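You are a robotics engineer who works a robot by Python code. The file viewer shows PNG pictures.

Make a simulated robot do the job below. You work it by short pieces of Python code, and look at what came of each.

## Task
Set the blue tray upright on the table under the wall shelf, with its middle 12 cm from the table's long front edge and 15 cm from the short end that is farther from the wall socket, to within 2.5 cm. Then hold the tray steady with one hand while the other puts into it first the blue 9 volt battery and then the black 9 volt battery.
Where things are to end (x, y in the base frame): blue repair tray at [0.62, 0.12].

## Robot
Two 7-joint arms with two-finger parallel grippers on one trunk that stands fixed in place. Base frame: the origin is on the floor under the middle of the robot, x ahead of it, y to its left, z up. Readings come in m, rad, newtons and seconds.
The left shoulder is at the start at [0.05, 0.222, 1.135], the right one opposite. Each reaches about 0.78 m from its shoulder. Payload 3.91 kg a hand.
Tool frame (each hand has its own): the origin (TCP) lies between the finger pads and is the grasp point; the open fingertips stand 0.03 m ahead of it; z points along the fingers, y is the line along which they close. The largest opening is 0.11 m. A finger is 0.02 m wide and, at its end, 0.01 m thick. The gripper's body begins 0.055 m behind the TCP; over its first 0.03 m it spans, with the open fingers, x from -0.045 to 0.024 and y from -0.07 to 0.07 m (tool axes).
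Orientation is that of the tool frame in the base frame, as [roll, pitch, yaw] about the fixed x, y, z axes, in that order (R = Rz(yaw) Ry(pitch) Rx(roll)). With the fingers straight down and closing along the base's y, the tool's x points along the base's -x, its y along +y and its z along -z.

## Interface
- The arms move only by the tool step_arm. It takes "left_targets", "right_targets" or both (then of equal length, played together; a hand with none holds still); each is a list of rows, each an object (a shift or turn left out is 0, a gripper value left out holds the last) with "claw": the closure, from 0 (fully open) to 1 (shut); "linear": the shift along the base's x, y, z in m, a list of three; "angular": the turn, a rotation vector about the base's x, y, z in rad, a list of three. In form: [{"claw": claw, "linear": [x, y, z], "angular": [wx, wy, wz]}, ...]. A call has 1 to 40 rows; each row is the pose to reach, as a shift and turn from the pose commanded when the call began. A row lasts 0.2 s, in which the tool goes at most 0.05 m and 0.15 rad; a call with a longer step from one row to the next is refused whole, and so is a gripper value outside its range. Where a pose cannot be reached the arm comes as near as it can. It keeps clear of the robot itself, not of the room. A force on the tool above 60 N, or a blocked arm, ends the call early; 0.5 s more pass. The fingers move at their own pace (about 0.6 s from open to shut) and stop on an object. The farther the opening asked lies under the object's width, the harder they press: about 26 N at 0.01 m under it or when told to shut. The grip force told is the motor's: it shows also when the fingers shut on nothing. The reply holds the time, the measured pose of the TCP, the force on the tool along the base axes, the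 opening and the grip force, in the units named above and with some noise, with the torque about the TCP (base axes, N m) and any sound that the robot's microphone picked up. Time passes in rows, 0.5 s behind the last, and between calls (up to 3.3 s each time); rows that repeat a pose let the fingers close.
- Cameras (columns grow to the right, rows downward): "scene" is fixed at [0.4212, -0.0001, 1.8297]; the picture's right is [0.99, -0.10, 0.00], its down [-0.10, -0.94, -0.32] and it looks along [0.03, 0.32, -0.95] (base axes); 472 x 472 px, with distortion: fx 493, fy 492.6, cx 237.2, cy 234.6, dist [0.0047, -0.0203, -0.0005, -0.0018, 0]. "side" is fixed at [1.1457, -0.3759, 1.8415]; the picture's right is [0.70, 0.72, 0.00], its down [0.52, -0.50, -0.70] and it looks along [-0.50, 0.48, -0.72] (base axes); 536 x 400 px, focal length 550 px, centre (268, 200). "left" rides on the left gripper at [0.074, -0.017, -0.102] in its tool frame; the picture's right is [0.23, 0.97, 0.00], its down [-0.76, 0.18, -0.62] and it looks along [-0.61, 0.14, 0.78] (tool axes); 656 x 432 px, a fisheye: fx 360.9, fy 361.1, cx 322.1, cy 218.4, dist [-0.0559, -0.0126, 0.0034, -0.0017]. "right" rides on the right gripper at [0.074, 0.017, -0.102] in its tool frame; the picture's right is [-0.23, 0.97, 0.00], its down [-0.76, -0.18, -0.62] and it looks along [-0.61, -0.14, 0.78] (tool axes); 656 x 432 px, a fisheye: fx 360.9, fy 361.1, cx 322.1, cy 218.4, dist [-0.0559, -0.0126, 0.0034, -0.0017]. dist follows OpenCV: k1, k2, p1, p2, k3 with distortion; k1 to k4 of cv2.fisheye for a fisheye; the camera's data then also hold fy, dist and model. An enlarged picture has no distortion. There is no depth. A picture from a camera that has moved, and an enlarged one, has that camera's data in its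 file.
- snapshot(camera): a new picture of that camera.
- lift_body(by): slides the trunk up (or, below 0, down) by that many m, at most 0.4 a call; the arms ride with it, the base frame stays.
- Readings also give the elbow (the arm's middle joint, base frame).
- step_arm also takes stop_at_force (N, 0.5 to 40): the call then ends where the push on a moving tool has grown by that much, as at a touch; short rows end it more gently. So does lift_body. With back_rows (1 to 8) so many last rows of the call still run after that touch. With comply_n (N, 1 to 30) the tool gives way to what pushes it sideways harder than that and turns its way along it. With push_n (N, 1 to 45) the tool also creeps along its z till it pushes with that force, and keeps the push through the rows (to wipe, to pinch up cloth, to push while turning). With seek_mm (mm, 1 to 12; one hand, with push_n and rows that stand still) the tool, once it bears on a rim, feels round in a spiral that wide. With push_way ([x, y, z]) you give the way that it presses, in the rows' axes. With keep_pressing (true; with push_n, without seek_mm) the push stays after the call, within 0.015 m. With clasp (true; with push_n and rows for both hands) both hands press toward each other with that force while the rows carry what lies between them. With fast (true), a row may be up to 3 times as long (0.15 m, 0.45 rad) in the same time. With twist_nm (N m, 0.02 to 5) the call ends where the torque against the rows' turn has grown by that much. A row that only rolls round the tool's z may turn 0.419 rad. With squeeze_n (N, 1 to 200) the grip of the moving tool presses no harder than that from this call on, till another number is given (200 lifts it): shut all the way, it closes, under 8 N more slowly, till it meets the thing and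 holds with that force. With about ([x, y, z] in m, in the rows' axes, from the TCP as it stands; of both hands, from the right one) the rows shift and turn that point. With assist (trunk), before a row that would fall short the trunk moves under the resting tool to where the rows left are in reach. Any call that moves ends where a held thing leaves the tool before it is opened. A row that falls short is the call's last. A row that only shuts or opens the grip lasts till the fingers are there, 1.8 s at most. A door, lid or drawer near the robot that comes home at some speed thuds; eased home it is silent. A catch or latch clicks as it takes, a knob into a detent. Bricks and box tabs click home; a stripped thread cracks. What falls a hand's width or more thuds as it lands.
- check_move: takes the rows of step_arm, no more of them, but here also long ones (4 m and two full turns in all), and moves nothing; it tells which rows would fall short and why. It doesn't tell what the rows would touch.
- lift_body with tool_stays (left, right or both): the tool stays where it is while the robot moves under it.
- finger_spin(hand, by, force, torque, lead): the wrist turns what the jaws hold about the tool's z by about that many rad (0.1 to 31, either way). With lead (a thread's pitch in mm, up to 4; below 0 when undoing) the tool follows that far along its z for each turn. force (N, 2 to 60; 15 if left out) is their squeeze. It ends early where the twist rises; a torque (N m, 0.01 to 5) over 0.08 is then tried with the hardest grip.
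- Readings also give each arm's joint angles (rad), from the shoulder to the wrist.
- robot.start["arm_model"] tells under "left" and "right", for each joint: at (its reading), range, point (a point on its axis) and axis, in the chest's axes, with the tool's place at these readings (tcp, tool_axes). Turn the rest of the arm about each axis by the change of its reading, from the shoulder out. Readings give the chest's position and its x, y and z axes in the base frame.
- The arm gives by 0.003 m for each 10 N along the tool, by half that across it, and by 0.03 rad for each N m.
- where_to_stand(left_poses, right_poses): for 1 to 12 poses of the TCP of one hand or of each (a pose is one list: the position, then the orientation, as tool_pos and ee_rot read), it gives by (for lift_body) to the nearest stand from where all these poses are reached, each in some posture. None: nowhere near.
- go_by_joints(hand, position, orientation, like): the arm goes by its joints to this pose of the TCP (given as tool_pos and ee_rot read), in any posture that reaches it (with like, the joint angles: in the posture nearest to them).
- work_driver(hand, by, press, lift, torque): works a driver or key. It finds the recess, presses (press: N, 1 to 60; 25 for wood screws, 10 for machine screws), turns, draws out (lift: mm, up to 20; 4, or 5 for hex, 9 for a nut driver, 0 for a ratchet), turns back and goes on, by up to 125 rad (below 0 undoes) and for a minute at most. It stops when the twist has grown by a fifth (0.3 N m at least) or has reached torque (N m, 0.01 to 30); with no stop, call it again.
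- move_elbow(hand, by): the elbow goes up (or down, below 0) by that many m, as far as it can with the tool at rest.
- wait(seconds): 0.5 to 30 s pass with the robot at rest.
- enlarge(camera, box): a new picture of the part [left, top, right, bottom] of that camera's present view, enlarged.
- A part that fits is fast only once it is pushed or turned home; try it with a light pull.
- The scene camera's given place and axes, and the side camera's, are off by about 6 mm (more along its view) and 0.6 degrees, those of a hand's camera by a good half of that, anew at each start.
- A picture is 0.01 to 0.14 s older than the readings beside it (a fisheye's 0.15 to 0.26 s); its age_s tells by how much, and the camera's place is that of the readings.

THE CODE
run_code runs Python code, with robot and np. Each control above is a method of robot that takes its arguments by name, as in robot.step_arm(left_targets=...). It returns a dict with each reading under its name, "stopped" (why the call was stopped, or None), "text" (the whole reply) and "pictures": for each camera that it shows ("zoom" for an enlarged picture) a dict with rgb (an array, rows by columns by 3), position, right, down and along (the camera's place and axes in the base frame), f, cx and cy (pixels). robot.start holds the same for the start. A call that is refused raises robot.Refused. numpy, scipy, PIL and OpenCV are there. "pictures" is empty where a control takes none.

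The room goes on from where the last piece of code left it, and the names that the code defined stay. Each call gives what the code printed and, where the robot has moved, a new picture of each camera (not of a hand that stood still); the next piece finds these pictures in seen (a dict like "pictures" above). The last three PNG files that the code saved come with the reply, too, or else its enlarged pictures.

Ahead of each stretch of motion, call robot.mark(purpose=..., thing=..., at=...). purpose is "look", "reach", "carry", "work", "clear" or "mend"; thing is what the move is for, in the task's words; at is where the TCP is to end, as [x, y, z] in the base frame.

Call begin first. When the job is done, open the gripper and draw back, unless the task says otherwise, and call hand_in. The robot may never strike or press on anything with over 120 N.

Request:
begin()

```text
The code runs in /workdir/runs/start0.
clock: 0.0
left_tool_pos: [0.3626, 0.3733, 1.138]
left_ee_rot: [3.14, 0.0, 3.141]
left_wrist_force: [0.5, 0.4, -0.6]
left_moment: [0.0, 0.01, 0.01]
left_width: 0.1099
left_finger_force: 0.1
left_joint angles: [-0.117, 2.173, 0.347, 1.794, 2.197, -1.611, 0.38]
left_elbow: [0.0898, 0.4635, 1.3055]
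right_tool_pos: [0.3401, 0.0244, 1.117]
right_ee_rot: [3.139, 0.0, 3.14]
right_wrist_force: [0.3, 0.3, 0.2]
right_moment: [0.0, -0.03, 0.01]
right_width: 0.11
right_finger_force: 0.1
right_joint angles: [2.155, 0.194, -1.625, 1.689, -0.993, 1.566, -1.663]
right_elbow: [0.297, -0.2605, 1.2971]
trunk travel left (down, up): [-0.377, 0.106]
chest position: [0.0008, 0.0006, 1.1349]
chest axes: [[1.0, -0.0002, 0.0], [0.0002, 1.0, 0.0], [0.0, 0.0, 1.0]]
at 0 s; pictures: scene, right, left, side
```

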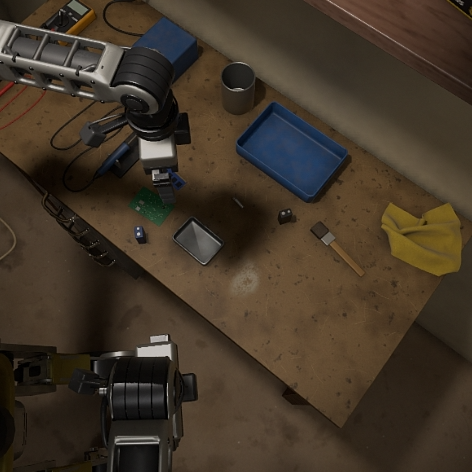

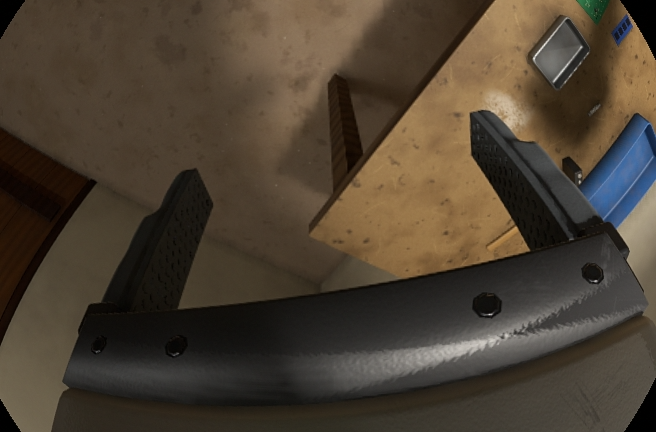

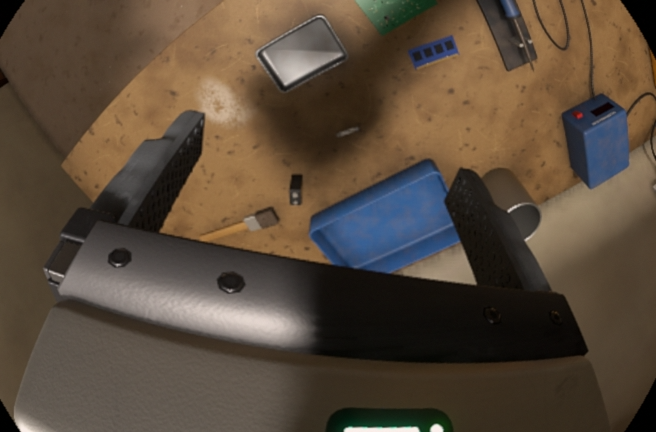

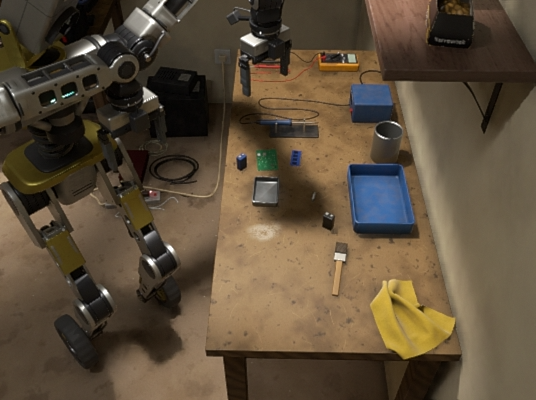

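```python
print(robot.start.keys())
for k,v in robot.start['pictures'].items():
    print(k,{a:(b if a!='rgb' else b.shape) for a,b in v.items()})
print(robot.start['arm_model'])
from PIL import Image
Z={}
Z['s_tray']=robot.enlarge(camera='scene',box=[220,85,370,235])['pictures']['zoom']
Z['d_tray']=robot.enlarge(camera='side',box=[305,140,435,250])['pictures']['zoom']
Z['s_blue']=robot.enlarge(camera='scene',box=[110,175,230,275])['pictures']['zoom']
for k,v in Z.items():
    print(k,{a:(b if a!='rgb' else b.shape) for a,b in v.items()})
```

```text
dict_keys(['stopped', 'text', 'clock', 'left_tool_pos', 'left_ee_rot', 'left_wrist_force', 'left_moment', 'left_width', 'left_finger_force', 'left_joint angles', 'left_elbow', 'right_tool_pos', 'right_ee_rot', 'right_wrist_force', 'right_moment', 'right_width', 'right_finger_force', 'right_joint angles', 'right_elbow', 'trunk travel left (down, up)', 'chest position', 'chest axes', 'pictures', 'arm_model'])
scene {'position': array([ 4.2120e-01, -1.0000e-04,  1.8297e+00]), 'right': array([ 0.9946, -0.1042,  0.    ]), 'down': array([-0.0987, -0.9416, -0.3218]), 'along': array([ 0.0335,  0.3201, -0.9468]), 'f': 493.0, 'cx': 237.2, 'cy': 234.6, 'fy': 492.6, 'dist': array([ 0.0047, -0.0203, -0.0005, -0.0018,  0.    ]), 'model': 'radial', 'age_s': 0.081, 'rgb': (472, 472, 3)}
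right {'position': array([0.2667, 0.044 , 1.2202]), 'right': array([2.270e-01, 9.739e-01, 4.000e-04]), 'down': array([ 0.7622, -0.178 ,  0.6224]), 'along': array([ 0.6062, -0.1409, -0.7827]), 'f': 360.9, 'cx': 322.1, 'cy': 218.4, 'fy': 361.1, 'dist': array([-0.0559, -0.0126,  0.0034, -0.0017]), 'model': 'fisheye', 'age_s': 0.189, 'rgb': (432, 656, 3)}
left {'position': array([0.2879, 0.3547, 1.2406]), 'right': array([-0.2252,  0.9743,  0.    ]), 'down': array([0.7612, 0.176 , 0.6243]), 'along': array([ 0.6082,  0.1407, -0.7812]), 'f': 360.9, 'cx': 322.1, 'cy': 218.4, 'fy': 361.1, 'dist': array([-0.0559, -0.0126,  0.0034, -0.0017]), 'model': 'fisheye', 'age_s': 0.209, 'rgb': (432, 656, 3)}
side {'position': array([ 1.1457, -0.3759,  1.8415]), 'right': array([0.6961, 0.7179, 0.    ]), 'down': array([ 0.5152, -0.4996, -0.6964]), 'along': array([-0.4999,  0.4848, -0.7177]), 'f': 549.5, 'cx': 268.0, 'cy': 200.0, 'age_s': 0.074, 'rgb': (400, 536, 3)}
{'left': {'at': [-0.11641, 2.17206, 0.3468, 1.79472, 2.19667, -1.61094, 0.37978], 'range': [[-1.15192, 2.96706], [-0.40143, 2.56563], [-2.56563, 2.56563], [0.03491, 2.51327], [-2.86234, 2.86234], [-2.00713, 2.00713], [-3.00197, 3.00197]], 'point': [[0.05, 0.1578, 0.0], [0.05, 0.2222, 0.0], [0.0559, 0.2959, 0.0502], [0.0889, 0.4638, 0.1706], [0.18, 0.4449, 0.186], [0.3617, 0.3723, 0.1939], [0.3617, 0.3723, 0.1389]], 'axis': [[0.0, -1.0, 0.0], [0.9932, 0.0, -0.1161], [-0.0657, -0.8246, -0.5619], [0.2476, 0.532, -0.8097], [-0.9279, 0.3706, -0.0403], [-0.3709, -0.9287, -0.0002], [-0.0002, -0.0002, 1.0]], 'slides': [False, False, False, False, False, False, False], 'tcp': [0.3617, 0.3723, 0.0039], 'tool_axes': [[-1.0, 0.0002, -0.0002], [0.0002, 1.0, 0.0002], [0.0002, 0.0002, -1.0]]}, 'right': {'at': [2.15618, 0.19408, -1.62577, 1.69, -0.99397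, 1.56608, -1.66295], 'range': [[-1.15192, 2.96706], [-0.40143, 2.56563], [-2.56563, 2.56563], [0.03491, 2.51327], [-2.86234, 2.86234], [-2.00713, 2.00713], [-3.00197, 3.00197]], 'point': [[0.05, -0.1578, 0.0], [0.05, -0.2222, 0.0], [0.123, -0.2395, 0.0484], [0.2972, -0.2601, 0.1626], [0.3224, -0.1698, 0.1731], [0.3405, 0.0252, 0.1723], [0.3405, 0.0252, 0.1173]], 'axis': [[0.0, -1.0, 0.0], [0.5525, 0.0, -0.8335], [0.8178, -0.1929, 0.5421], [-0.5429, 0.0538, 0.8381], [0.0923, 0.9957, -0.0042], [-0.9957, 0.0923, -0.0001], [0.0001, 0.0005, -1.0]], 'slides': [False, False, False, False, False, False, False], 'tcp': [0.3405, 0.0253, -0.0177], 'tool_axes': [[-1.0, 0.0003, -0.0001], [0.0003, 1.0, 0.0005], [0.0001, 0.0005, -1.0]]}}
s_tray {'position': array([ 4.2120e-01, -1.0000e-04,  1.8297e+00]), 'right': array([ 0.9946, -0.1042,  0.    ]), 'down': array([-0.0987, -0.9416, -0.3218]), 'along': array([ 0.0335,  0.3201, -0.9468]), 'f': 1549.0, 'cx': 53.9, 'cy': 470.5, 'age_s': 0.081, 'rgb': (472, 472, 3)}
d_tray {'position': array([ 1.1457, -0.3759,  1.8415]), 'right': array([0.6961, 0.7179, 0.    ]), 'down': array([ 0.5152, -0.4996, -0.6964]), 'along': array([-0.4999,  0.4848, -0.7177]), 'f': 1998.2, 'cx': -102.9, 'cy': 218.2, 'age_s': 0.074, 'rgb': (400, 536, 3)}
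s_blue {'position': array([ 4.2120e-01, -1.0000e-04,  1.8297e+00]), 'right': array([ 0.9946, -0.1042,  0.    ]), 'down': array([-0.0987, -0.9416, -0.3218]), 'along': array([ 0.0335,  0.3201, -0.9468]), 'f': 1941.8, 'cx': 500.1, 'cy': 273.8, 'age_s': 0.081, 'rgb': (472, 472, 3)}
at 0 s; pictures: 002_zoom.png, 003_zoom.png, 004_zoom.png
```

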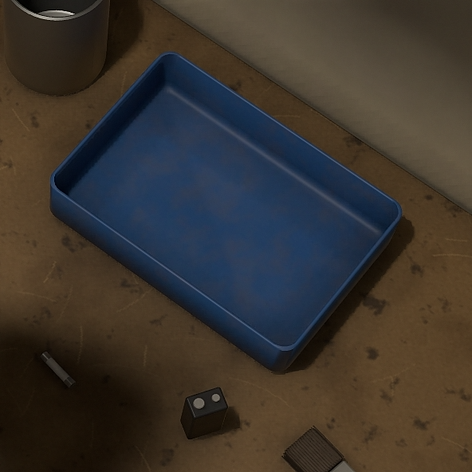

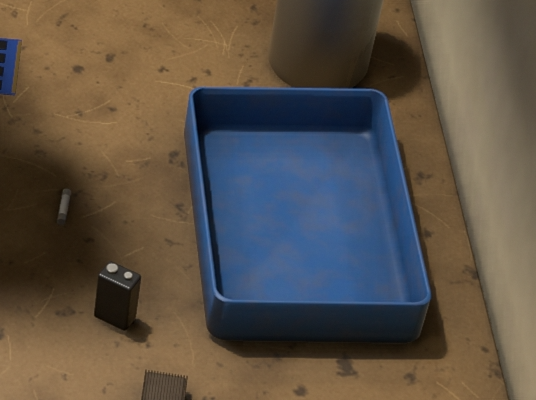

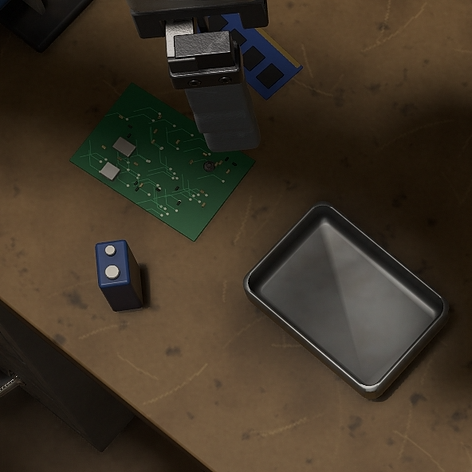

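```python
Z['d_blue']=robot.enlarge(camera='side',box=[205,135,295,205])['pictures']['zoom']
Z['d_corner']=robot.enlarge(camera='side',box=[185,230,425,400])['pictures']['zoom']
Z['s_corner']=robot.enlarge(camera='scene',box=[230,230,472,472])['pictures']['zoom']
for k,v in Z.items():
    print(k,v['f'],v['cx'],v['cy'],v['rgb'].shape)
```

```text
s_tray 1549.0 53.9 470.5 (472, 472, 3)
d_tray 1998.2 -102.9 218.2 (400, 536, 3)
s_blue 1941.8 500.1 273.8 (472, 472, 3)
d_blue 3140.0 370.9 371.4 (400, 536, 3)
d_corner 1227.2 185.4 -46.7 (400, 536, 3)
s_corner 956.0 13.8 8.9 (472, 472, 3)
at 0 s; pictures: 005_zoom.png, 006_zoom.png, 007_zoom.png
```

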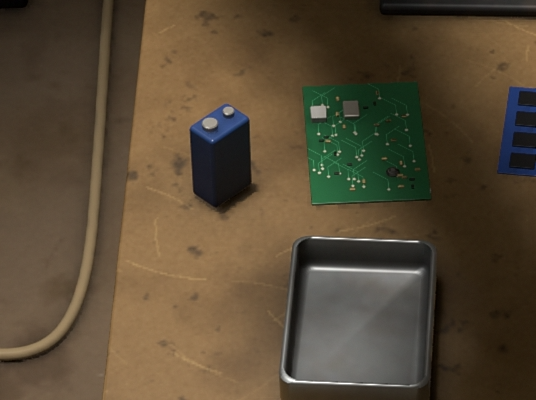

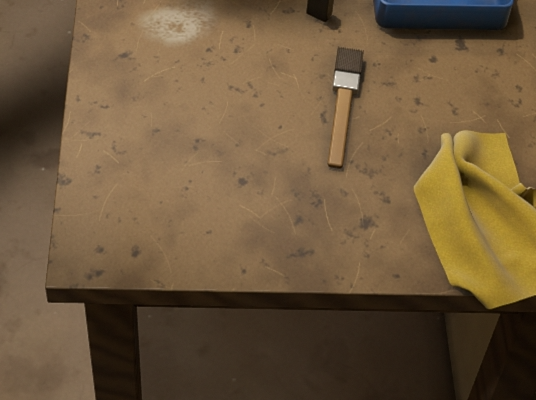

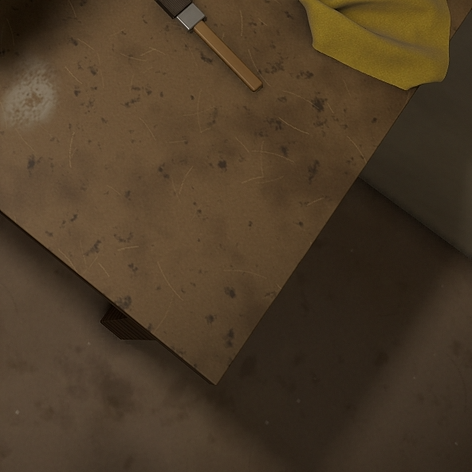

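```python
import cv2
from scipy.spatial.transform import Rotation as Rot
np.set_printoptions(precision=4,suppress=True)
def ray(c,uv):
    u,v=uv
    K=np.array([[c['f'],0,c['cx']],[0,c.get('fy',c['f']),c['cy']],[0,0,1.]])
    p=np.array([[[u,v]]],float)
    if c.get('model')=='fisheye': x,y=cv2.fisheye.undistortPoints(p,K,np.array(c['dist'],float))[0,0]
    elif c.get('model')=='radial': x,y=cv2.undistortPoints(p,K,np.array(c['dist'],float))[0,0]
    else: x,y=(u-K[0,2])/K[0,0],(v-K[1,2])/K[1,1]
    d=x*np.array(c['right'])+y*np.array(c['down'])+np.array(c['along'])
    return np.array(c['position'],float),d/np.linalg.norm(d)
def proj(c,P):
    P=np.atleast_2d(P)-c['position']
    Q=np.stack([P@c['right'],P@c['down'],P@c['along']],1)
    K=np.array([[c['f'],0,c['cx']],[0,c.get('fy',c['f']),c['cy']],[0,0,1.]])
    if c.get('model')=='fisheye': return cv2.fisheye.projectPoints(Q[None],np.zeros(3),np.zeros(3),K,np.array(c['dist'],float))[0][0]
    return cv2.projectPoints(Q,np.zeros(3),np.zeros(3),K,np.array(c.get('dist',np.zeros(5)),float))[0][:,0]
def tri(*obs):
    A=np.zeros((3,3));b=np.zeros(3);rs=[ray(*o) for o in obs]
    for o,d in rs:
        M=np.eye(3)-np.outer(d,d);A+=M;b+=M@o
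    P=np.linalg.solve(A,b)
    return P,[round(float(np.linalg.norm(np.cross(P-o,d))),4) for o,d in rs]
def onz(c,uv,z):
    o,d=ray(c,uv);return o+d*(z-o[2])/d[2]
S0=robot.start['pictures']
print('corner',tri((Z['s_corner'],(217,384)),(Z['d_corner'],(46,288))))
print('corner3',tri((Z['s_corner'],(217,384)),(Z['d_corner'],(46,288)),(S0['right'],(309,235))))
print('brush end',tri((Z['s_corner'],(258,86)),(Z['d_corner'],(335,164))))
print('blue big',tri((Z['s_blue'],(112,271)),(Z['d_blue'],(209.5,123))))
print('blue small',tri((Z['s_blue'],(109.5,250)),(Z['d_blue'],(228,110.5))))
print('black big',tri((Z['s_tray'],(198.5,403)),(Z['d_tray'],(111,267.5))))
print('black small',tri((Z['s_tray'],(215.5,397)),(Z['d_tray'],(128,274.5))))
for n,a,b in [('t1',(52,181),(191,90)),('t2',(168,52),(383,91)),('t3',(402,209),(429,302)),('t4',(286,349),(217,300))]:
    print(n,tri((Z['s_tray'],a),(Z['d_tray'],b)))
for n,a,b in [('pcb',(70,160),(303,86)),('pcb',(132,83),(416,83)),('pcb',(256,161),(431,199)),('pcb',(195,240),(311,204))]:
    print(n,tri((Z['s_blue'],a),(Z['d_blue'],b)))
for k in ['left','right','side']:
    im=Image.fromarray(S0[k]['rgb']);im.resize((im.width*2,im.height*2),Image.LANCZOS).save(k+'0.png')
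```

```text
corner (array([ 0.6268, -0.066 ,  0.7723]), [0.0052, 0.0052])
corner3 (array([ 0.6297, -0.0655,  0.7816]), [0.0083, 0.0041, 0.0049])
brush end (array([0.7274, 0.2404, 0.7729]), [0.0046, 0.0046])
blue big (array([0.2463, 0.3756, 0.8098]), [0.0072, 0.0072])
blue small (array([0.2454, 0.3885, 0.8094]), [0.0075, 0.0075])
black big (array([0.5663, 0.3883, 0.8117]), [0.0051, 0.0051])
black small (array([0.5789, 0.3917, 0.8116]), [0.0052, 0.0052])
t1 (array([0.4817, 0.5781, 0.8044]), [0.0042, 0.0042])
t2 (array([0.5836, 0.6844, 0.8011]), [0.0059, 0.0059])
t3 (array([0.738 , 0.5279, 0.8046]), [0.0045, 0.0045])
t4 (array([0.6347, 0.4243, 0.8052]), [0.0038, 0.0038])
pcb (array([0.2156, 0.4665, 0.7601]), [0.0077, 0.0077])
pcb (array([0.2537, 0.5133, 0.7576]), [0.007, 0.007])
pcb (array([0.3253, 0.4533, 0.7607]), [0.0069, 0.0069])
pcb (array([0.2867, 0.4064, 0.7623]), [0.0067, 0.0067])
at 0 s; pictures: left0.png, right0.png, side0.png
```

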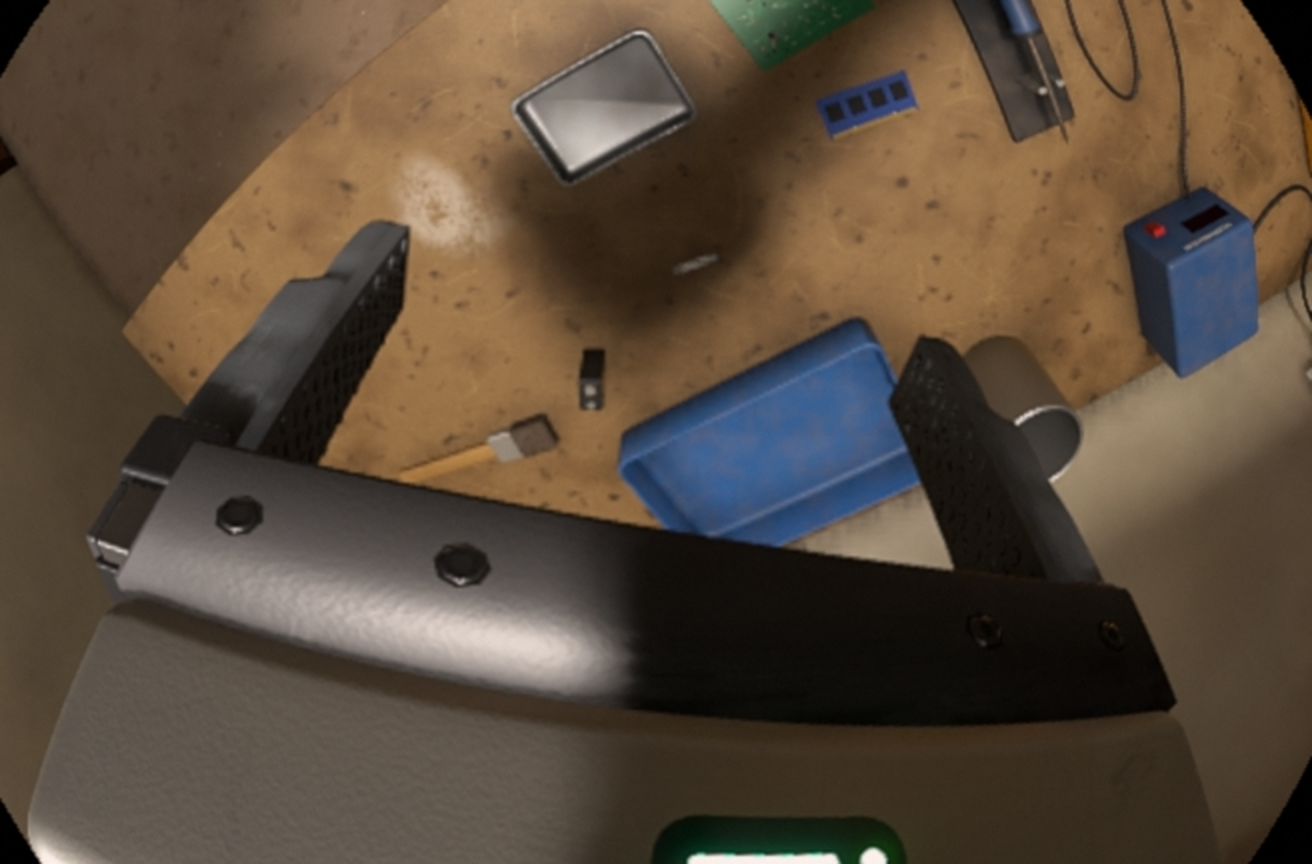

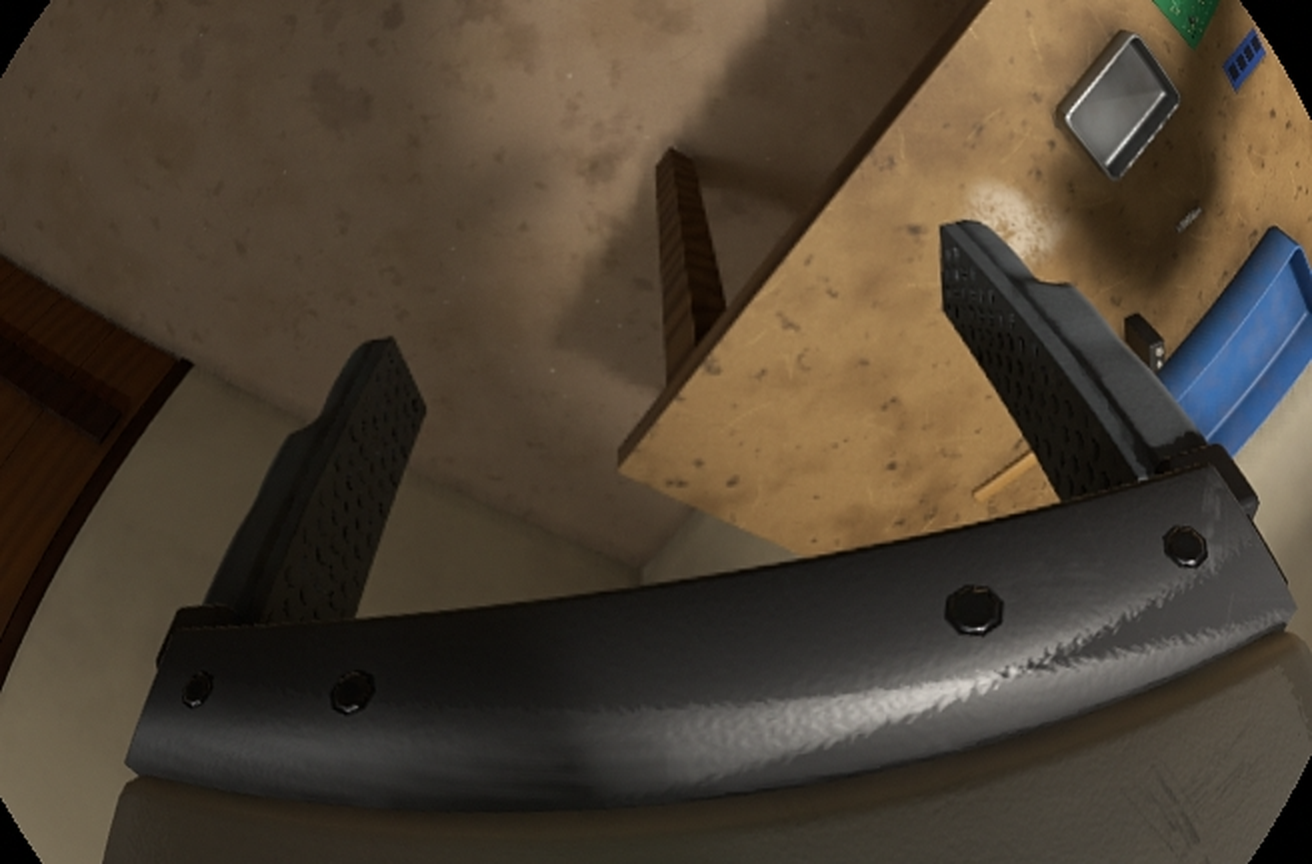

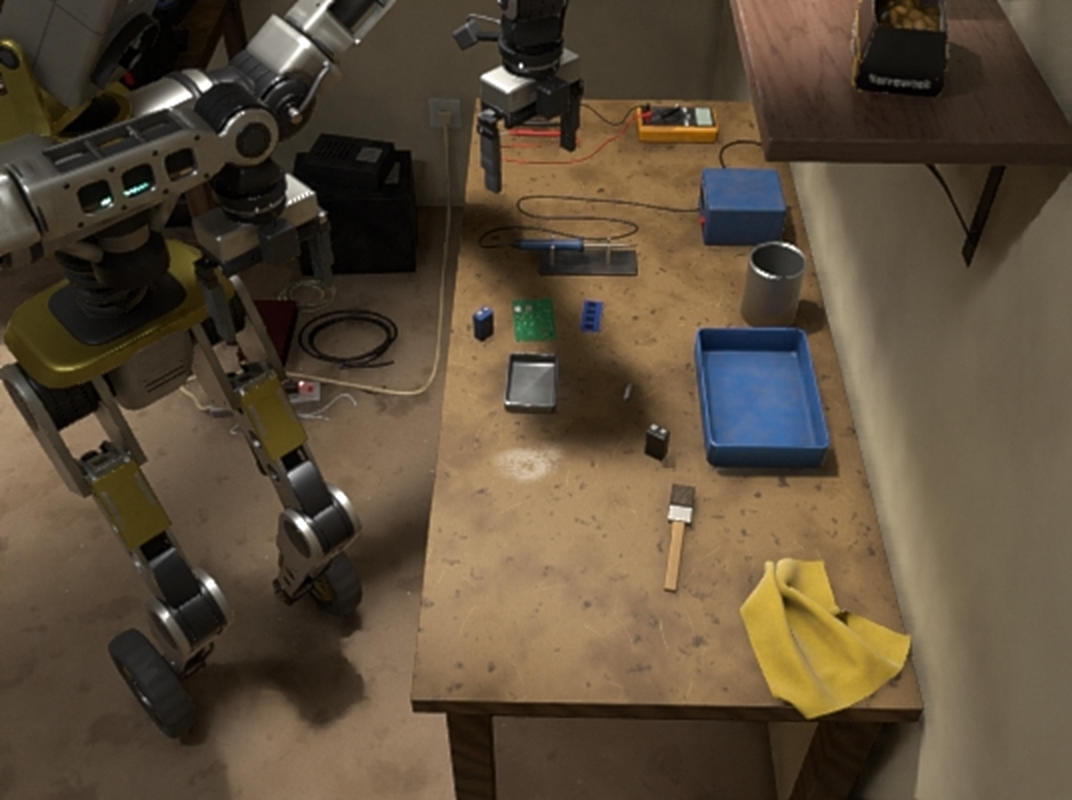

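```python
Z['l_a']=robot.enlarge(camera='left',box=[240,0,480,150])['pictures']['zoom']
Z['l_b']=robot.enlarge(camera='left',box=[230,120,470,280])['pictures']['zoom']
Z['r_a']=robot.enlarge(camera='right',box=[470,0,656,260])['pictures']['zoom']
for k,v in Z.items():
    print(k,v['f'],v['cx'],v['cy'],v['rgb'].shape,v['along'])
```

```text
s_tray 1549.0 53.9 470.5 (472, 472, 3) [ 0.0335  0.3201 -0.9468]
d_tray 1998.2 -102.9 218.2 (400, 536, 3) [-0.4999  0.4848 -0.7177]
s_blue 1941.8 500.1 273.8 (472, 472, 3) [ 0.0335  0.3201 -0.9468]
d_blue 3140.0 370.9 371.4 (400, 536, 3) [-0.4999  0.4848 -0.7177]
d_corner 1227.2 185.4 -46.7 (400, 536, 3) [-0.4999  0.4848 -0.7177]
s_corner 956.0 13.8 8.9 (472, 472, 3) [ 0.0335  0.3201 -0.9468]
l_a 771.1 212.4 708.5 (656, 656, 3) [ 0.6082  0.1407 -0.7812]
l_b 905.3 244.5 380.6 (656, 656, 3) [ 0.6082  0.1407 -0.7812]
r_a 280.8 53.8 601.9 (656, 656, 3) [ 0.6062 -0.1409 -0.7827]
at 0 s; pictures: 008_zoom.png, 009_zoom.png, 010_zoom.png
```

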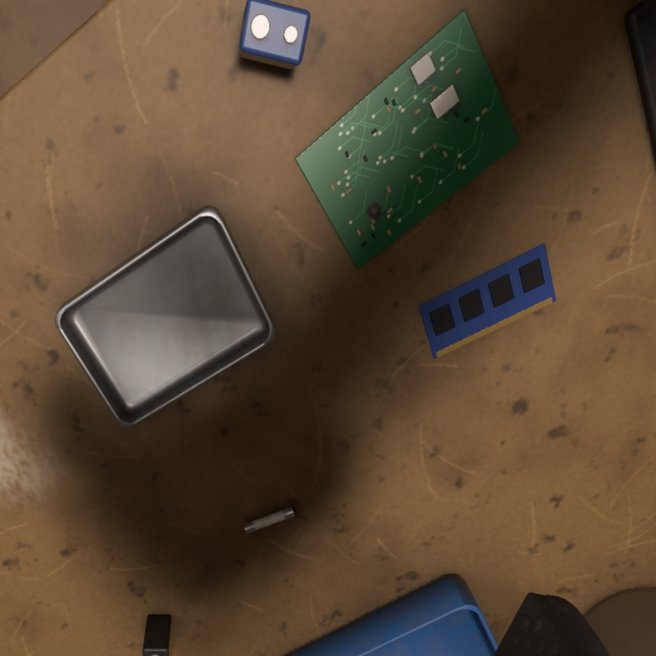

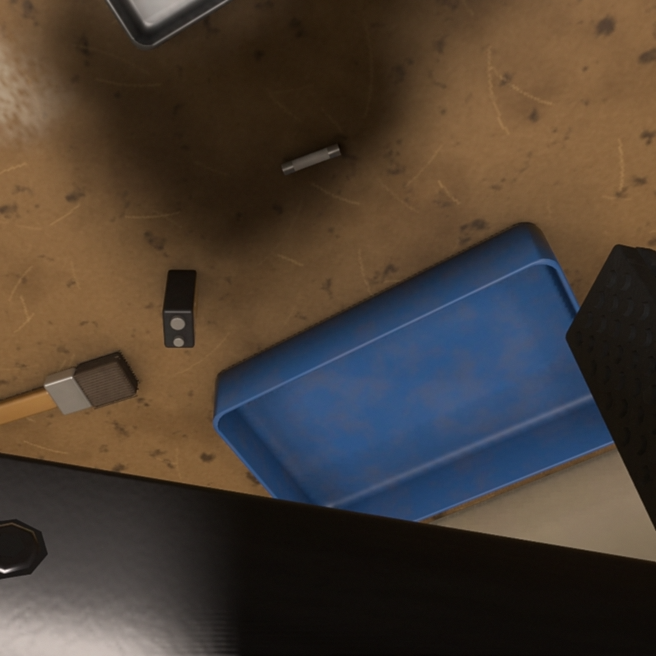

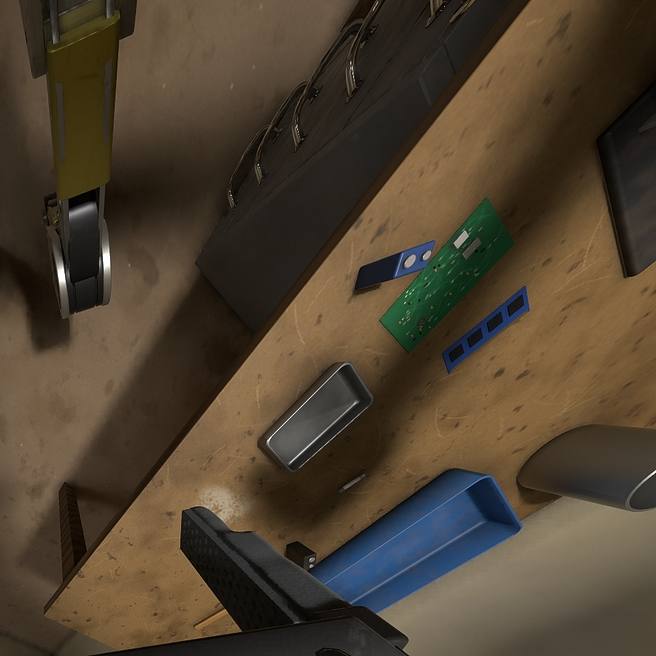

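```python
from scipy.optimize import least_squares
Z['l_0']=S0['left'];Z['r_0']=S0['right'];Z['s_0']=S0['scene'];Z['d_0']=S0['side']
OBS={
'corner':[('s_corner',(217,384)),('d_corner',(46,288)),('r_0',(309,235.5)),('l_0',(61,165.3))],
'brush':[('s_corner',(258,86)),('d_corner',(335,164))],
'blueB':[('s_blue',(112,271)),('d_blue',(209.5,123)),('l_a',(260,26)),('r_a',(410.5,260.5))],
'blueS':[('s_blue',(109.5,250)),('d_blue',(228,110.5)),('l_a',(290.5,34)),('r_a',(426.5,255))],
'blackB':[('s_tray',(198.5,403)),('d_tray',(111,267.5)),('l_b',(178,323.5)),('r_a',(311.5,559))],
'blackS':[('s_tray',(215.5,397)),('d_tray',(128,274.5)),('l_b',(179,342)),('r_a',(311,566.5))],
'p1':[('s_blue',(70,160)),('d_blue',(303,86)),('l_a',(465,10)),('r_a',(486,197))],
'p2':[('s_blue',(132,83)),('d_blue',(416,83)),('l_a',(519,143)),('r_a',(514,242))],
'p3':[('s_blue',(256,161)),('d_blue',(431,199)),('l_a',(358,268)),('r_a',(408,352))],
'p4':[('s_blue',(195,240)),('d_blue',(311,204)),('l_a',(295,158)),('r_a',(379,320))],
't1':[('s_tray',(52,181)),('d_tray',(191,90)),('l_b',(552,259)),('r_a',(490,475))],
't4':[('s_tray',(286,349)),('d_tray',(217,300)),('l_b',(215,421))],
't2':[('s_tray',(168,52)),('d_tray',(383,91)),('r_a',(522,528))],
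't3':[('s_tray',(402,209)),('d_tray',(429,302))],
'fuse':[('s_tray',(58,370)),('d_tray',(64,205)),('l_b',(311,159)),('r_a',(352,483))],
}
def adj(c,p):
    c=dict(c);R=Rot.from_rotvec(p[3:]).as_matrix()
    c['position']=np.array(c['position'])+p[:3]
    for k in ('right','down','along'): c[k]=R@np.array(c[k])
    return c
cams='sdlr';names=list(OBS)
P0=np.array([tri(*[(Z[k],uv) for k,uv in OBS[n]])[0] for n in names])
sig=np.array([[.006]*3+[.0105]*3]*2+[[.0035]*3+[.006]*3]*2)/1.3
def res(x):
    cp=x[:24].reshape(4,6);P=x[24:].reshape(-1,3);r=list((cp/sig).ravel())
    for n,p in zip(names,P):
        for k,uv in OBS[n]:
            c=adj(Z[k],cp[cams.index(k[0])])
            s=1.0 if n[0]!='t' else 3
            r+=list((proj(c,p)[0]-uv)/s)
    z=dict(zip(names,P[:,2]))
    for n in ['p1','p2','p3','p4']: r.append((z[n]-0.0016-z['corner'])/0.001)
    r.append((z['blueB']-z['blackB'])/0.0005)
    return np.array(r)
sol=least_squares(res,np.r_[np.zeros(24),P0.ravel()],x_scale=0.01)
CP=sol.x[:24].reshape(4,6);PT=dict(zip(names,sol.x[24:].reshape(-1,3)))
print(sol.cost,CP)
for n in names: print(n,PT[n])
def C(k): return adj(Z[k],CP[cams.index(k[0])])
```

```text
15.229483727325595 [[ 0.0013  0.0027 -0.0036  0.0047 -0.0092 -0.0062]
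 [-0.0004  0.0009  0.0043  0.0018 -0.001   0.0053]
 [-0.0022 -0.0002  0.0037 -0.0032  0.0014 -0.0011]
 [ 0.0018 -0.0011 -0.0039 -0.0018  0.0004 -0.0017]]
corner [ 0.6318 -0.0636  0.7846]
brush [0.7318 0.2375 0.7921]
blueB [0.2608 0.3673 0.8335]
blueS [0.2603 0.3797 0.8335]
blackB [0.5734 0.3816 0.8335]
blackS [0.5859 0.3846 0.8336]
p1 [0.2324 0.4551 0.7866]
p2 [0.2703 0.5002 0.7862]
p3 [0.3382 0.4434 0.7859]
p4 [0.3004 0.3977 0.7865]
t1 [0.4909 0.5664 0.8299]
t4 [0.6412 0.4161 0.8294]
t2 [0.5913 0.6678 0.8287]
t3 [0.7423 0.5171 0.8293]
fuse [0.4823 0.4351 0.79  ]
at 0 s; pictures: none, as the robot has not moved
```

```python
TZ=0.785
def ortho(c,z,x0,x1,y0,y1,s=1000):
    xs=np.arange(x0,x1,1/s);ys=np.arange(y1,y0,-1/s)
    X,Y=np.meshgrid(xs,ys);uv=proj(c,np.c_[X.ravel(),Y.ravel(),np.full(X.size,z)]).astype(np.float32)
    return cv2.remap(c['rgb'],uv[:,0].reshape(X.shape),uv[:,1].reshape(X.shape),cv2.INTER_CUBIC)
print('front edge',[onz(C('s_corner'),p,TZ) for p in [(217,384),(0,209)]],[onz(C('d_corner'),p,TZ) for p in [(46,288),(75,0)]],onz(C('d_0'),(238,49),TZ))
print('end',onz(C('s_corner'),(410,100),TZ),onz(C('d_corner'),(450,294),TZ))
print('back',onz(C('s_tray'),(472,216),TZ),onz(C('s_tray'),(153,0),TZ))
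a=ortho(C('s_tray'),0.8295,0.46,0.78,0.38,0.70,2500);Image.fromarray(a).save('o1.png')
a=ortho(C('d_tray'),0.8295,0.46,0.78,0.38,0.70,2500);Image.fromarray(a).save('o2.png')
a=ortho(C('s_0'),TZ,0.0,1.1,-0.15,0.95,800);Image.fromarray(a).save('o3.png')
```

```text
front edge [array([ 0.632 , -0.0632,  0.785 ]), array([0.4314, 0.1354, 0.785 ])] [array([ 0.6322, -0.0637,  0.785 ]), array([0.3693, 0.1948, 0.785 ])] [-0.2303  0.7953  0.785 ]
end [0.9005 0.205  0.785 ] [0.9023 0.2093 0.785 ]
back [0.8081 0.5284 0.785 ] [0.5933 0.7451 0.785 ]
at 0 s; pictures: o1.png, o2.png, o3.png
```

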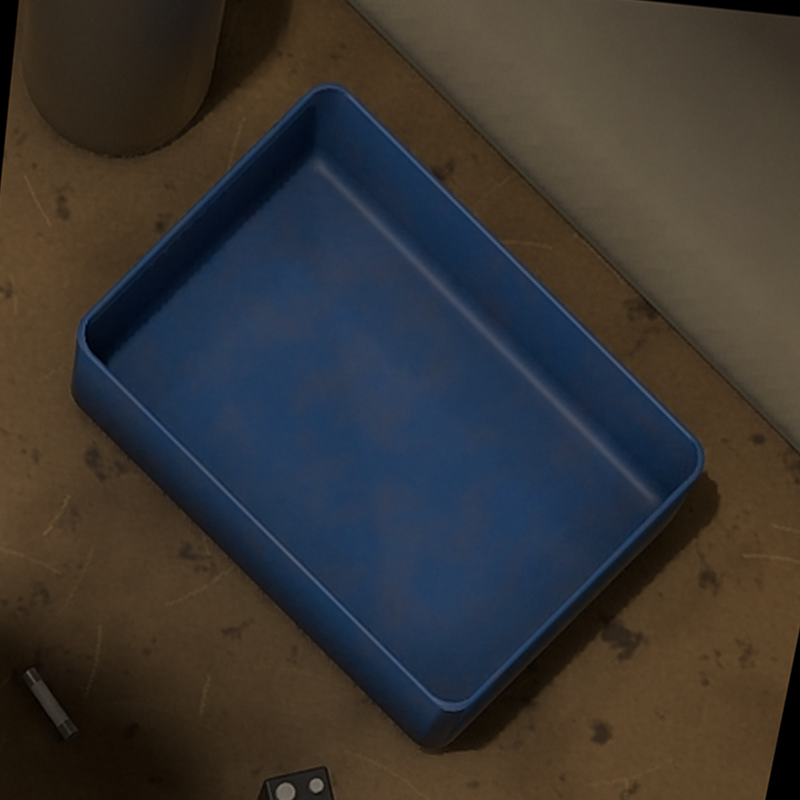

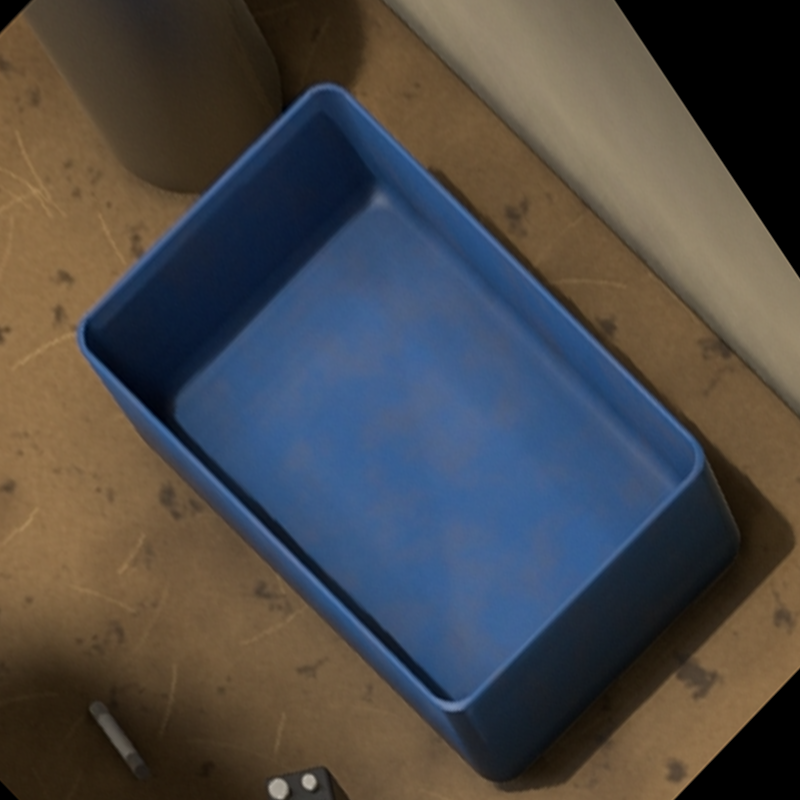

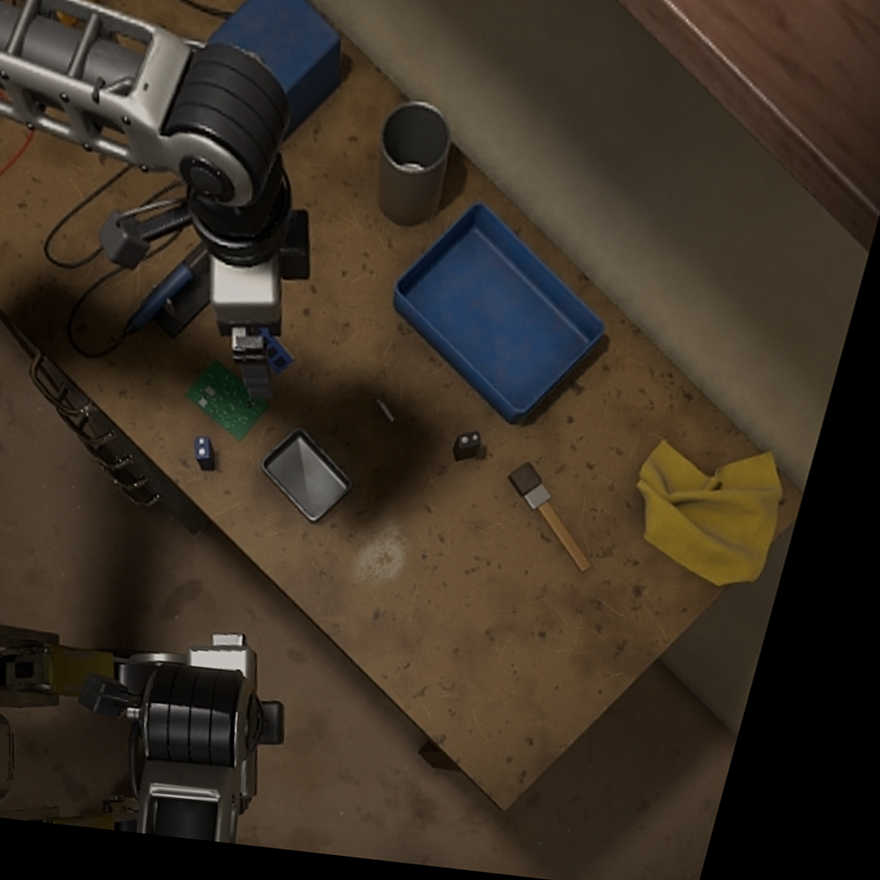

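```python
U=np.array([-1,1,0])/2**.5;V=np.array([1,1,0])/2**.5;EZ=np.array([0,0,1.])
CORN=np.array([0.632,-0.0635,TZ])
def onv(c,uv,v):
    o,d=ray(c,uv);return o+d*(v-(o-CORN)@V)/(d@V)
for v in (0.55,0.58):
    a=onv(C('d_0'),(535,58),v);print('shelf back',a,'bracket',onv(C('d_0'),(484,132),v))
    b=onz(C('d_0'),(381,71),a[2]);print('shelf front corner',b,(b-CORN)@U,(b-CORN)@V)
print('cup rim',tri((C('s_0'),(238,76)),(C('d_0'),(388,130))))
def Rtool(yaw,tilt=0):
    # yaw: turn from start posture about z (deg); tilt: fingers lean forward (away from camera side), about tool y
    R0=np.diag([-1.,1,-1])
    return Rot.from_euler('z',yaw,degrees=True).as_matrix()@Rot.from_euler('y',-tilt,degrees=True).as_matrix()@R0
def pose(p,R): return list(map(float,p))+list(map(float,Rot.from_matrix(R).as_euler('xyz')))
AM=robot.start['arm_model']
def fk(h,q):
    m=AM[h];R=np.eye(3);t=np.zeros(3);pts=[]
    for i in range(7):
        p=np.array(m['point'][i]);a=np.array(m['axis'][i]);a=a/np.linalg.norm(a)
        pts.append(R@p+t)
        Ri=Rot.from_rotvec(a*(q[i]-m['at'][i])).as_matrix()
        t=R@(p-Ri@p)+t;R=R@Ri
    return R@np.array(m['tcp'])+t,R@np.array(m['tool_axes']).T,np.array(pts)
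for q4 in (0.035,0.2,0.4,0.6,0.8,1.0,1.2):
    q=list(AM['left']['at']);q[3]=q4;p=fk('left',q)[2];print(q4,np.linalg.norm(p[5]-p[1]))
TC=np.array([0.6165,0.541,0]);TG=np.array([0.615,0.124,0])
for tilt in (0,15,25):
    R=Rtool(-45,tilt)
    g=TC-0.0735*V+EZ*0.826;g2=TG-0.0735*V+EZ*0.826
    print(tilt,R[:,2],robot.where_to_stand(left_poses=[pose(g,R),pose(g+0.09*EZ,R),pose(g2,R)])['text'])
for tilt in (25,35,45):
    R=Rtool(45,tilt);g=TG-0.1085*U-0.03*V+EZ*0.824
    print(tilt,R[:,2],robot.where_to_stand(right_poses=[pose(g,R),pose(g-0.06*R[:,2],R)])['text'])
```

```text
shelf back [0.8852 0.4611 1.3797] bracket [0.8288 0.5175 1.1667]
shelf front corner [0.7401 0.2552 1.3797] 0.1489201240025618 0.30178013229389306
shelf back [0.866  0.5227 1.3454] bracket [0.8055 0.5832 1.1167]
shelf front corner [0.7102 0.3016 1.3454] 0.20285112410986278 0.3134966209232475
cup rim (array([0.5099, 0.7009, 0.8878]), [0.0014, 0.0014])
0.035 0.5862313251445667
0.2 0.5866909508191699
0.4 0.5819007718190092
0.6 0.5712980576133625
0.8 0.5549888398388936
1.0 0.5331362319294576
1.2 0.5059588200439751
0 [ 0.  0. -1.] by: None
15 [ 0.183  -0.183  -0.9659] by: None
25 [ 0.2988 -0.2988 -0.9063] by: None
25 [ 0.2988  0.2988 -0.9063] by: None
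35 [ 0.4056  0.4056 -0.8192] by: None
45 [ 0.5     0.5    -0.7071] by: -0.1
at 0 s; pictures: scene, side
```

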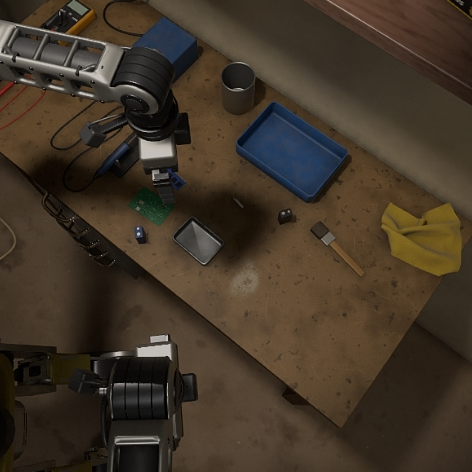

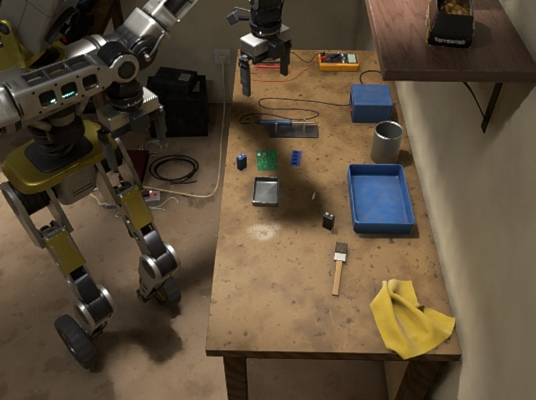

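```python
SH={'left':np.array([0.0508,0.2228,0]),'right':np.array([0.0508,-0.2216,0])}
def wd(h,p,R):
    w=p-0.19*R[:,2];return round(float(np.linalg.norm((w-SH[h])[:2])),3),round(float(w[2]),3)
for off in (0,0.03,0.06):
  for tilt in (0,15,30,45):
    R=Rtool(-45,tilt);g=TC-0.0735*V+off*U+EZ*0.826
    print('long',off,tilt,wd('left',g,R),robot.where_to_stand(left_poses=[pose(g,R)])['text'])
for s in (1,-1):
 for off in (0,0.03):
  for tilt in (30,40,50):
    R=Rtool(45,tilt);g=TC+s*0.1085*U-off*V+EZ*0.826
    print('short',s,off,tilt,wd('left',g,R),robot.where_to_stand(left_poses=[pose(g,R)])['text'])
```

```text
long 0 0 (0.579, 1.016) by: None
long 0 15 (0.566, 1.01) by: None
long 0 30 (0.557, 0.991) by: None
long 0 45 (0.553, 0.96) by: -0.2
long 0.03 0 (0.57, 1.016) by: None
long 0.03 15 (0.56, 1.01) by: None
long 0.03 30 (0.554, 0.991) by: -0.1
long 0.03 45 (0.552, 0.96) by: -0.1
long 0.06 0 (0.563, 1.016) by: None
long 0.06 15 (0.555, 1.01) by: -0.1
long 0.06 30 (0.552, 0.991) by: -0.1
long 0.06 45 (0.552, 0.96) by: -0.2
short 1 0 30 (0.534, 0.991) by: -0.1
short 1 0 40 (0.507, 0.972) by: -0.1
short 1 0 50 (0.484, 0.948) by: -0.2
short 1 0.03 30 (0.504, 0.991) by: -0.1
short 1 0.03 40 (0.478, 0.972) by: -0.1
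short 1 0.03 50 (0.454, 0.948) by: -0.1
short -1 0 30 (0.601, 0.991) by: None
short -1 0 40 (0.577, 0.972) by: None
short -1 0 50 (0.557, 0.948) by: None
short -1 0.03 30 (0.575, 0.991) by: None
short -1 0.03 40 (0.551, 0.972) by: -0.1
short -1 0.03 50 (0.531, 0.948) by: -0.2
at 0 s; pictures: scene, side
```

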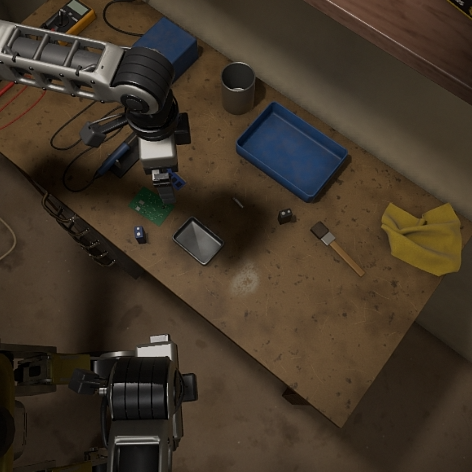

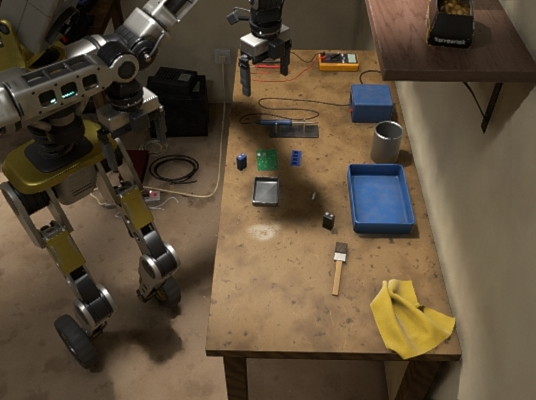

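```python
from scipy.spatial.transform import Slerp
CUR={'left':[np.array([0.3625,0.3730,1.1385]),Rtool(0)],'right':[np.array([0.3408,0.0252,1.1171]),Rtool(0)]}
def row(h,p,R,claw=None,cur=None):
    p0,R0=cur or CUR[h]
    r={'linear':[float(x) for x in p-p0],'angular':[float(x) for x in Rot.from_matrix(R@R0.T).as_rotvec()]}
    if claw is not None:r['claw']=float(claw)
    return r
for off in (0,0.03):
  for tilt in (0,15,25):
    R=Rtool(-45,tilt);g=TC-0.0735*V+off*U+EZ*(0.826+0.12)
    g2=g+TG-TC
    print('long',off,tilt,wd('left',g,R),robot.check_move(left_targets=[row('left',p,R) for p in (g+0.07*EZ,g,g+0.08*EZ,g2+0.08*EZ,g2)])['text'])
```

```text
long 0 0 (0.579, 1.136) left hand would fall short: row 1, 2, 3, 4, 5 (row 1: joint 1, 2 at its end (1 is at the shoulder); short by 0.004 m and 0.0 rad; another posture of the arm reaches the last pose; with assist the robot looks for a place from which the rows are in reach)
long 0 15 (0.566, 1.13) left hand would fall short: row 2, 4, 5 (row 2: joint 1, 5 at its end (1 is at the shoulder); short by 0.012 m and 0.0 rad; another posture of the arm reaches the last pose; with assist the robot looks for a place from which the rows are in reach)
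long 0 25 (0.56, 1.118) left hand would fall short: row 2, 4, 5 (row 2: joint 1, 5 at its end (1 is at the shoulder); short by 0.009 m and 0.0 rad; another posture of the arm reaches the last pose; with assist the robot looks for a place from which the rows are in reach)
long 0.03 0 (0.57, 1.136) left hand would fall short: row 2, 4, 5 (row 2: joint 1, 2, 5 at its end (1 is at the shoulder); short by 0.019 m and 0.0 rad; another posture of the arm reaches the last pose; with assist the robot looks for a place from which the rows are in reach)
long 0.03 15 (0.56, 1.13) left hand would fall short: row 4, 5 (row 4: joint 1, 2 at its end (1 is at the shoulder); short by 0.049 m and 0.0 rad; another posture of the arm reaches the last pose; with assist the robot looks for a place from which the rows are in reach)
long 0.03 25 (0.555, 1.118) left hand would fall short: row 4, 5 (row 4: joint 1, 2 at its end (1 is at the shoulder); short by 0.005 m and 0.0 rad; another posture of the arm reaches the last pose; with assist the robot looks for a place from which the rows are in reach)
at 0 s; pictures: scene, side
```

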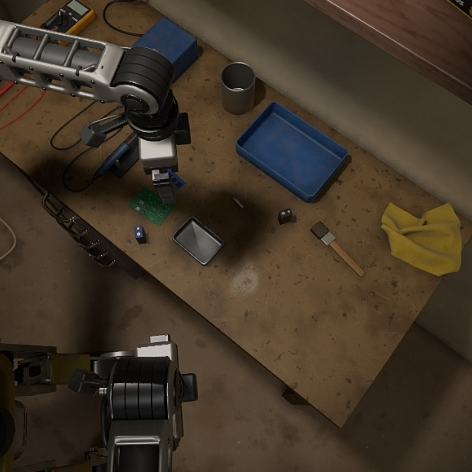

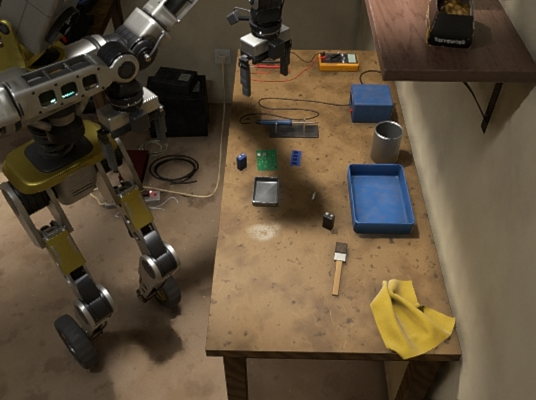

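```python
def ik(h,p,R,q0,cz,w=0.002):
    lo,hi=np.array(AM[h]['range']).T;ch=np.array([0.0008,0.0006,cz]);q0=np.array(q0,float)
    def f(q):
        t,Rq,_=fk(h,q)
        return np.r_[t+ch-p,0.3*Rot.from_matrix(Rq@R.T).as_rotvec(),w*(q-q0)]
    s=least_squares(f,np.clip(q0,lo+.02,hi-.02),bounds=(lo+.01,hi-.01))
    return s.x,np.linalg.norm(s.fun[:6])
qL=np.array(robot.start['left_joint angles']);qR=np.array(robot.start['right_joint angles'])
cz=1.035;ch=np.array([0.0008,0.0006,cz])
R=Rtool(-45,20);g=TC-0.0735*V+0.02*U+EZ*0.826
pre=g-0.10*R[:,2]
for q1 in (0.6,1.0,1.3,1.6,1.9):
    q,e=ik('left',pre,R,[q1,0.8,-q1+0.2,0.7,2.0,-1.4,0.3],cz)
    P=np.array([fk('left',qL+(q-qL)*s)[0]+ch for s in np.linspace(0,1,6)])
    print(q,round(e,4),'elbow',fk('left',q)[2][3]+ch);print(P)
```

```text
[ 1.3693  0.9785 -0.7673  0.7686  1.3314 -1.7464 -1.057 ] 0.0001 elbow [0.2278 0.462  1.0136]
[[0.3626 0.3729 1.039 ]
 [0.3662 0.4846 1.0494]
 [0.37   0.5625 1.0101]
 [0.4017 0.5891 0.9511]
 [0.4606 0.5699 0.9123]
 [0.5262 0.5273 0.92  ]]
[ 1.4616  1.019  -1.0073  0.7683  1.4944 -1.6809 -1.0466] 0.0 elbow [0.2214 0.4674 1.0271]
[[0.3626 0.3729 1.039 ]
 [0.3636 0.4841 1.0434]
 [0.368  0.5578 0.9988]
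 [0.402  0.5797 0.9386]
 [0.4619 0.5607 0.9039]
 [0.5262 0.5273 0.92  ]]
[ 1.5561  1.0427 -1.2248  0.7682  1.6301 -1.6251 -1.0461] 0.0 elbow [0.2171 0.4704 1.0394]
[[0.3626 0.3729 1.039 ]
 [0.3612 0.4841 1.038 ]
 [0.3661 0.5539 0.9881]
 [0.4024 0.5711 0.9265]
 [0.4633 0.5519 0.8955]
 [0.5262 0.5273 0.92  ]]
[ 1.6686  1.0554 -1.4673  0.7681  1.7742 -1.5663 -1.0539] 0.0 elbow [0.2138 0.472  1.0531]
[[0.3626 0.3729 1.039 ]
 [0.3584 0.4842 1.0318]
 [0.3642 0.5493 0.9755]
 [0.4034 0.5605 0.9121]
 [0.4652 0.5411 0.8853]
 [0.5262 0.5273 0.92  ]]
[ 1.7872  1.0541 -1.7184  0.768   1.9218 -1.5081 -1.0705] 0.0 elbow [0.2118 0.4718 1.0674]
[[0.3626 0.3729 1.039 ]
 [0.3555 0.4841 1.0249]
 [0.3626 0.5433 0.9614]
 [0.4051 0.5474 0.8961]
 [0.4678 0.5281 0.8739]
 [0.5262 0.5273 0.92  ]]
at 0 s; pictures: none, as the robot has not moved
```

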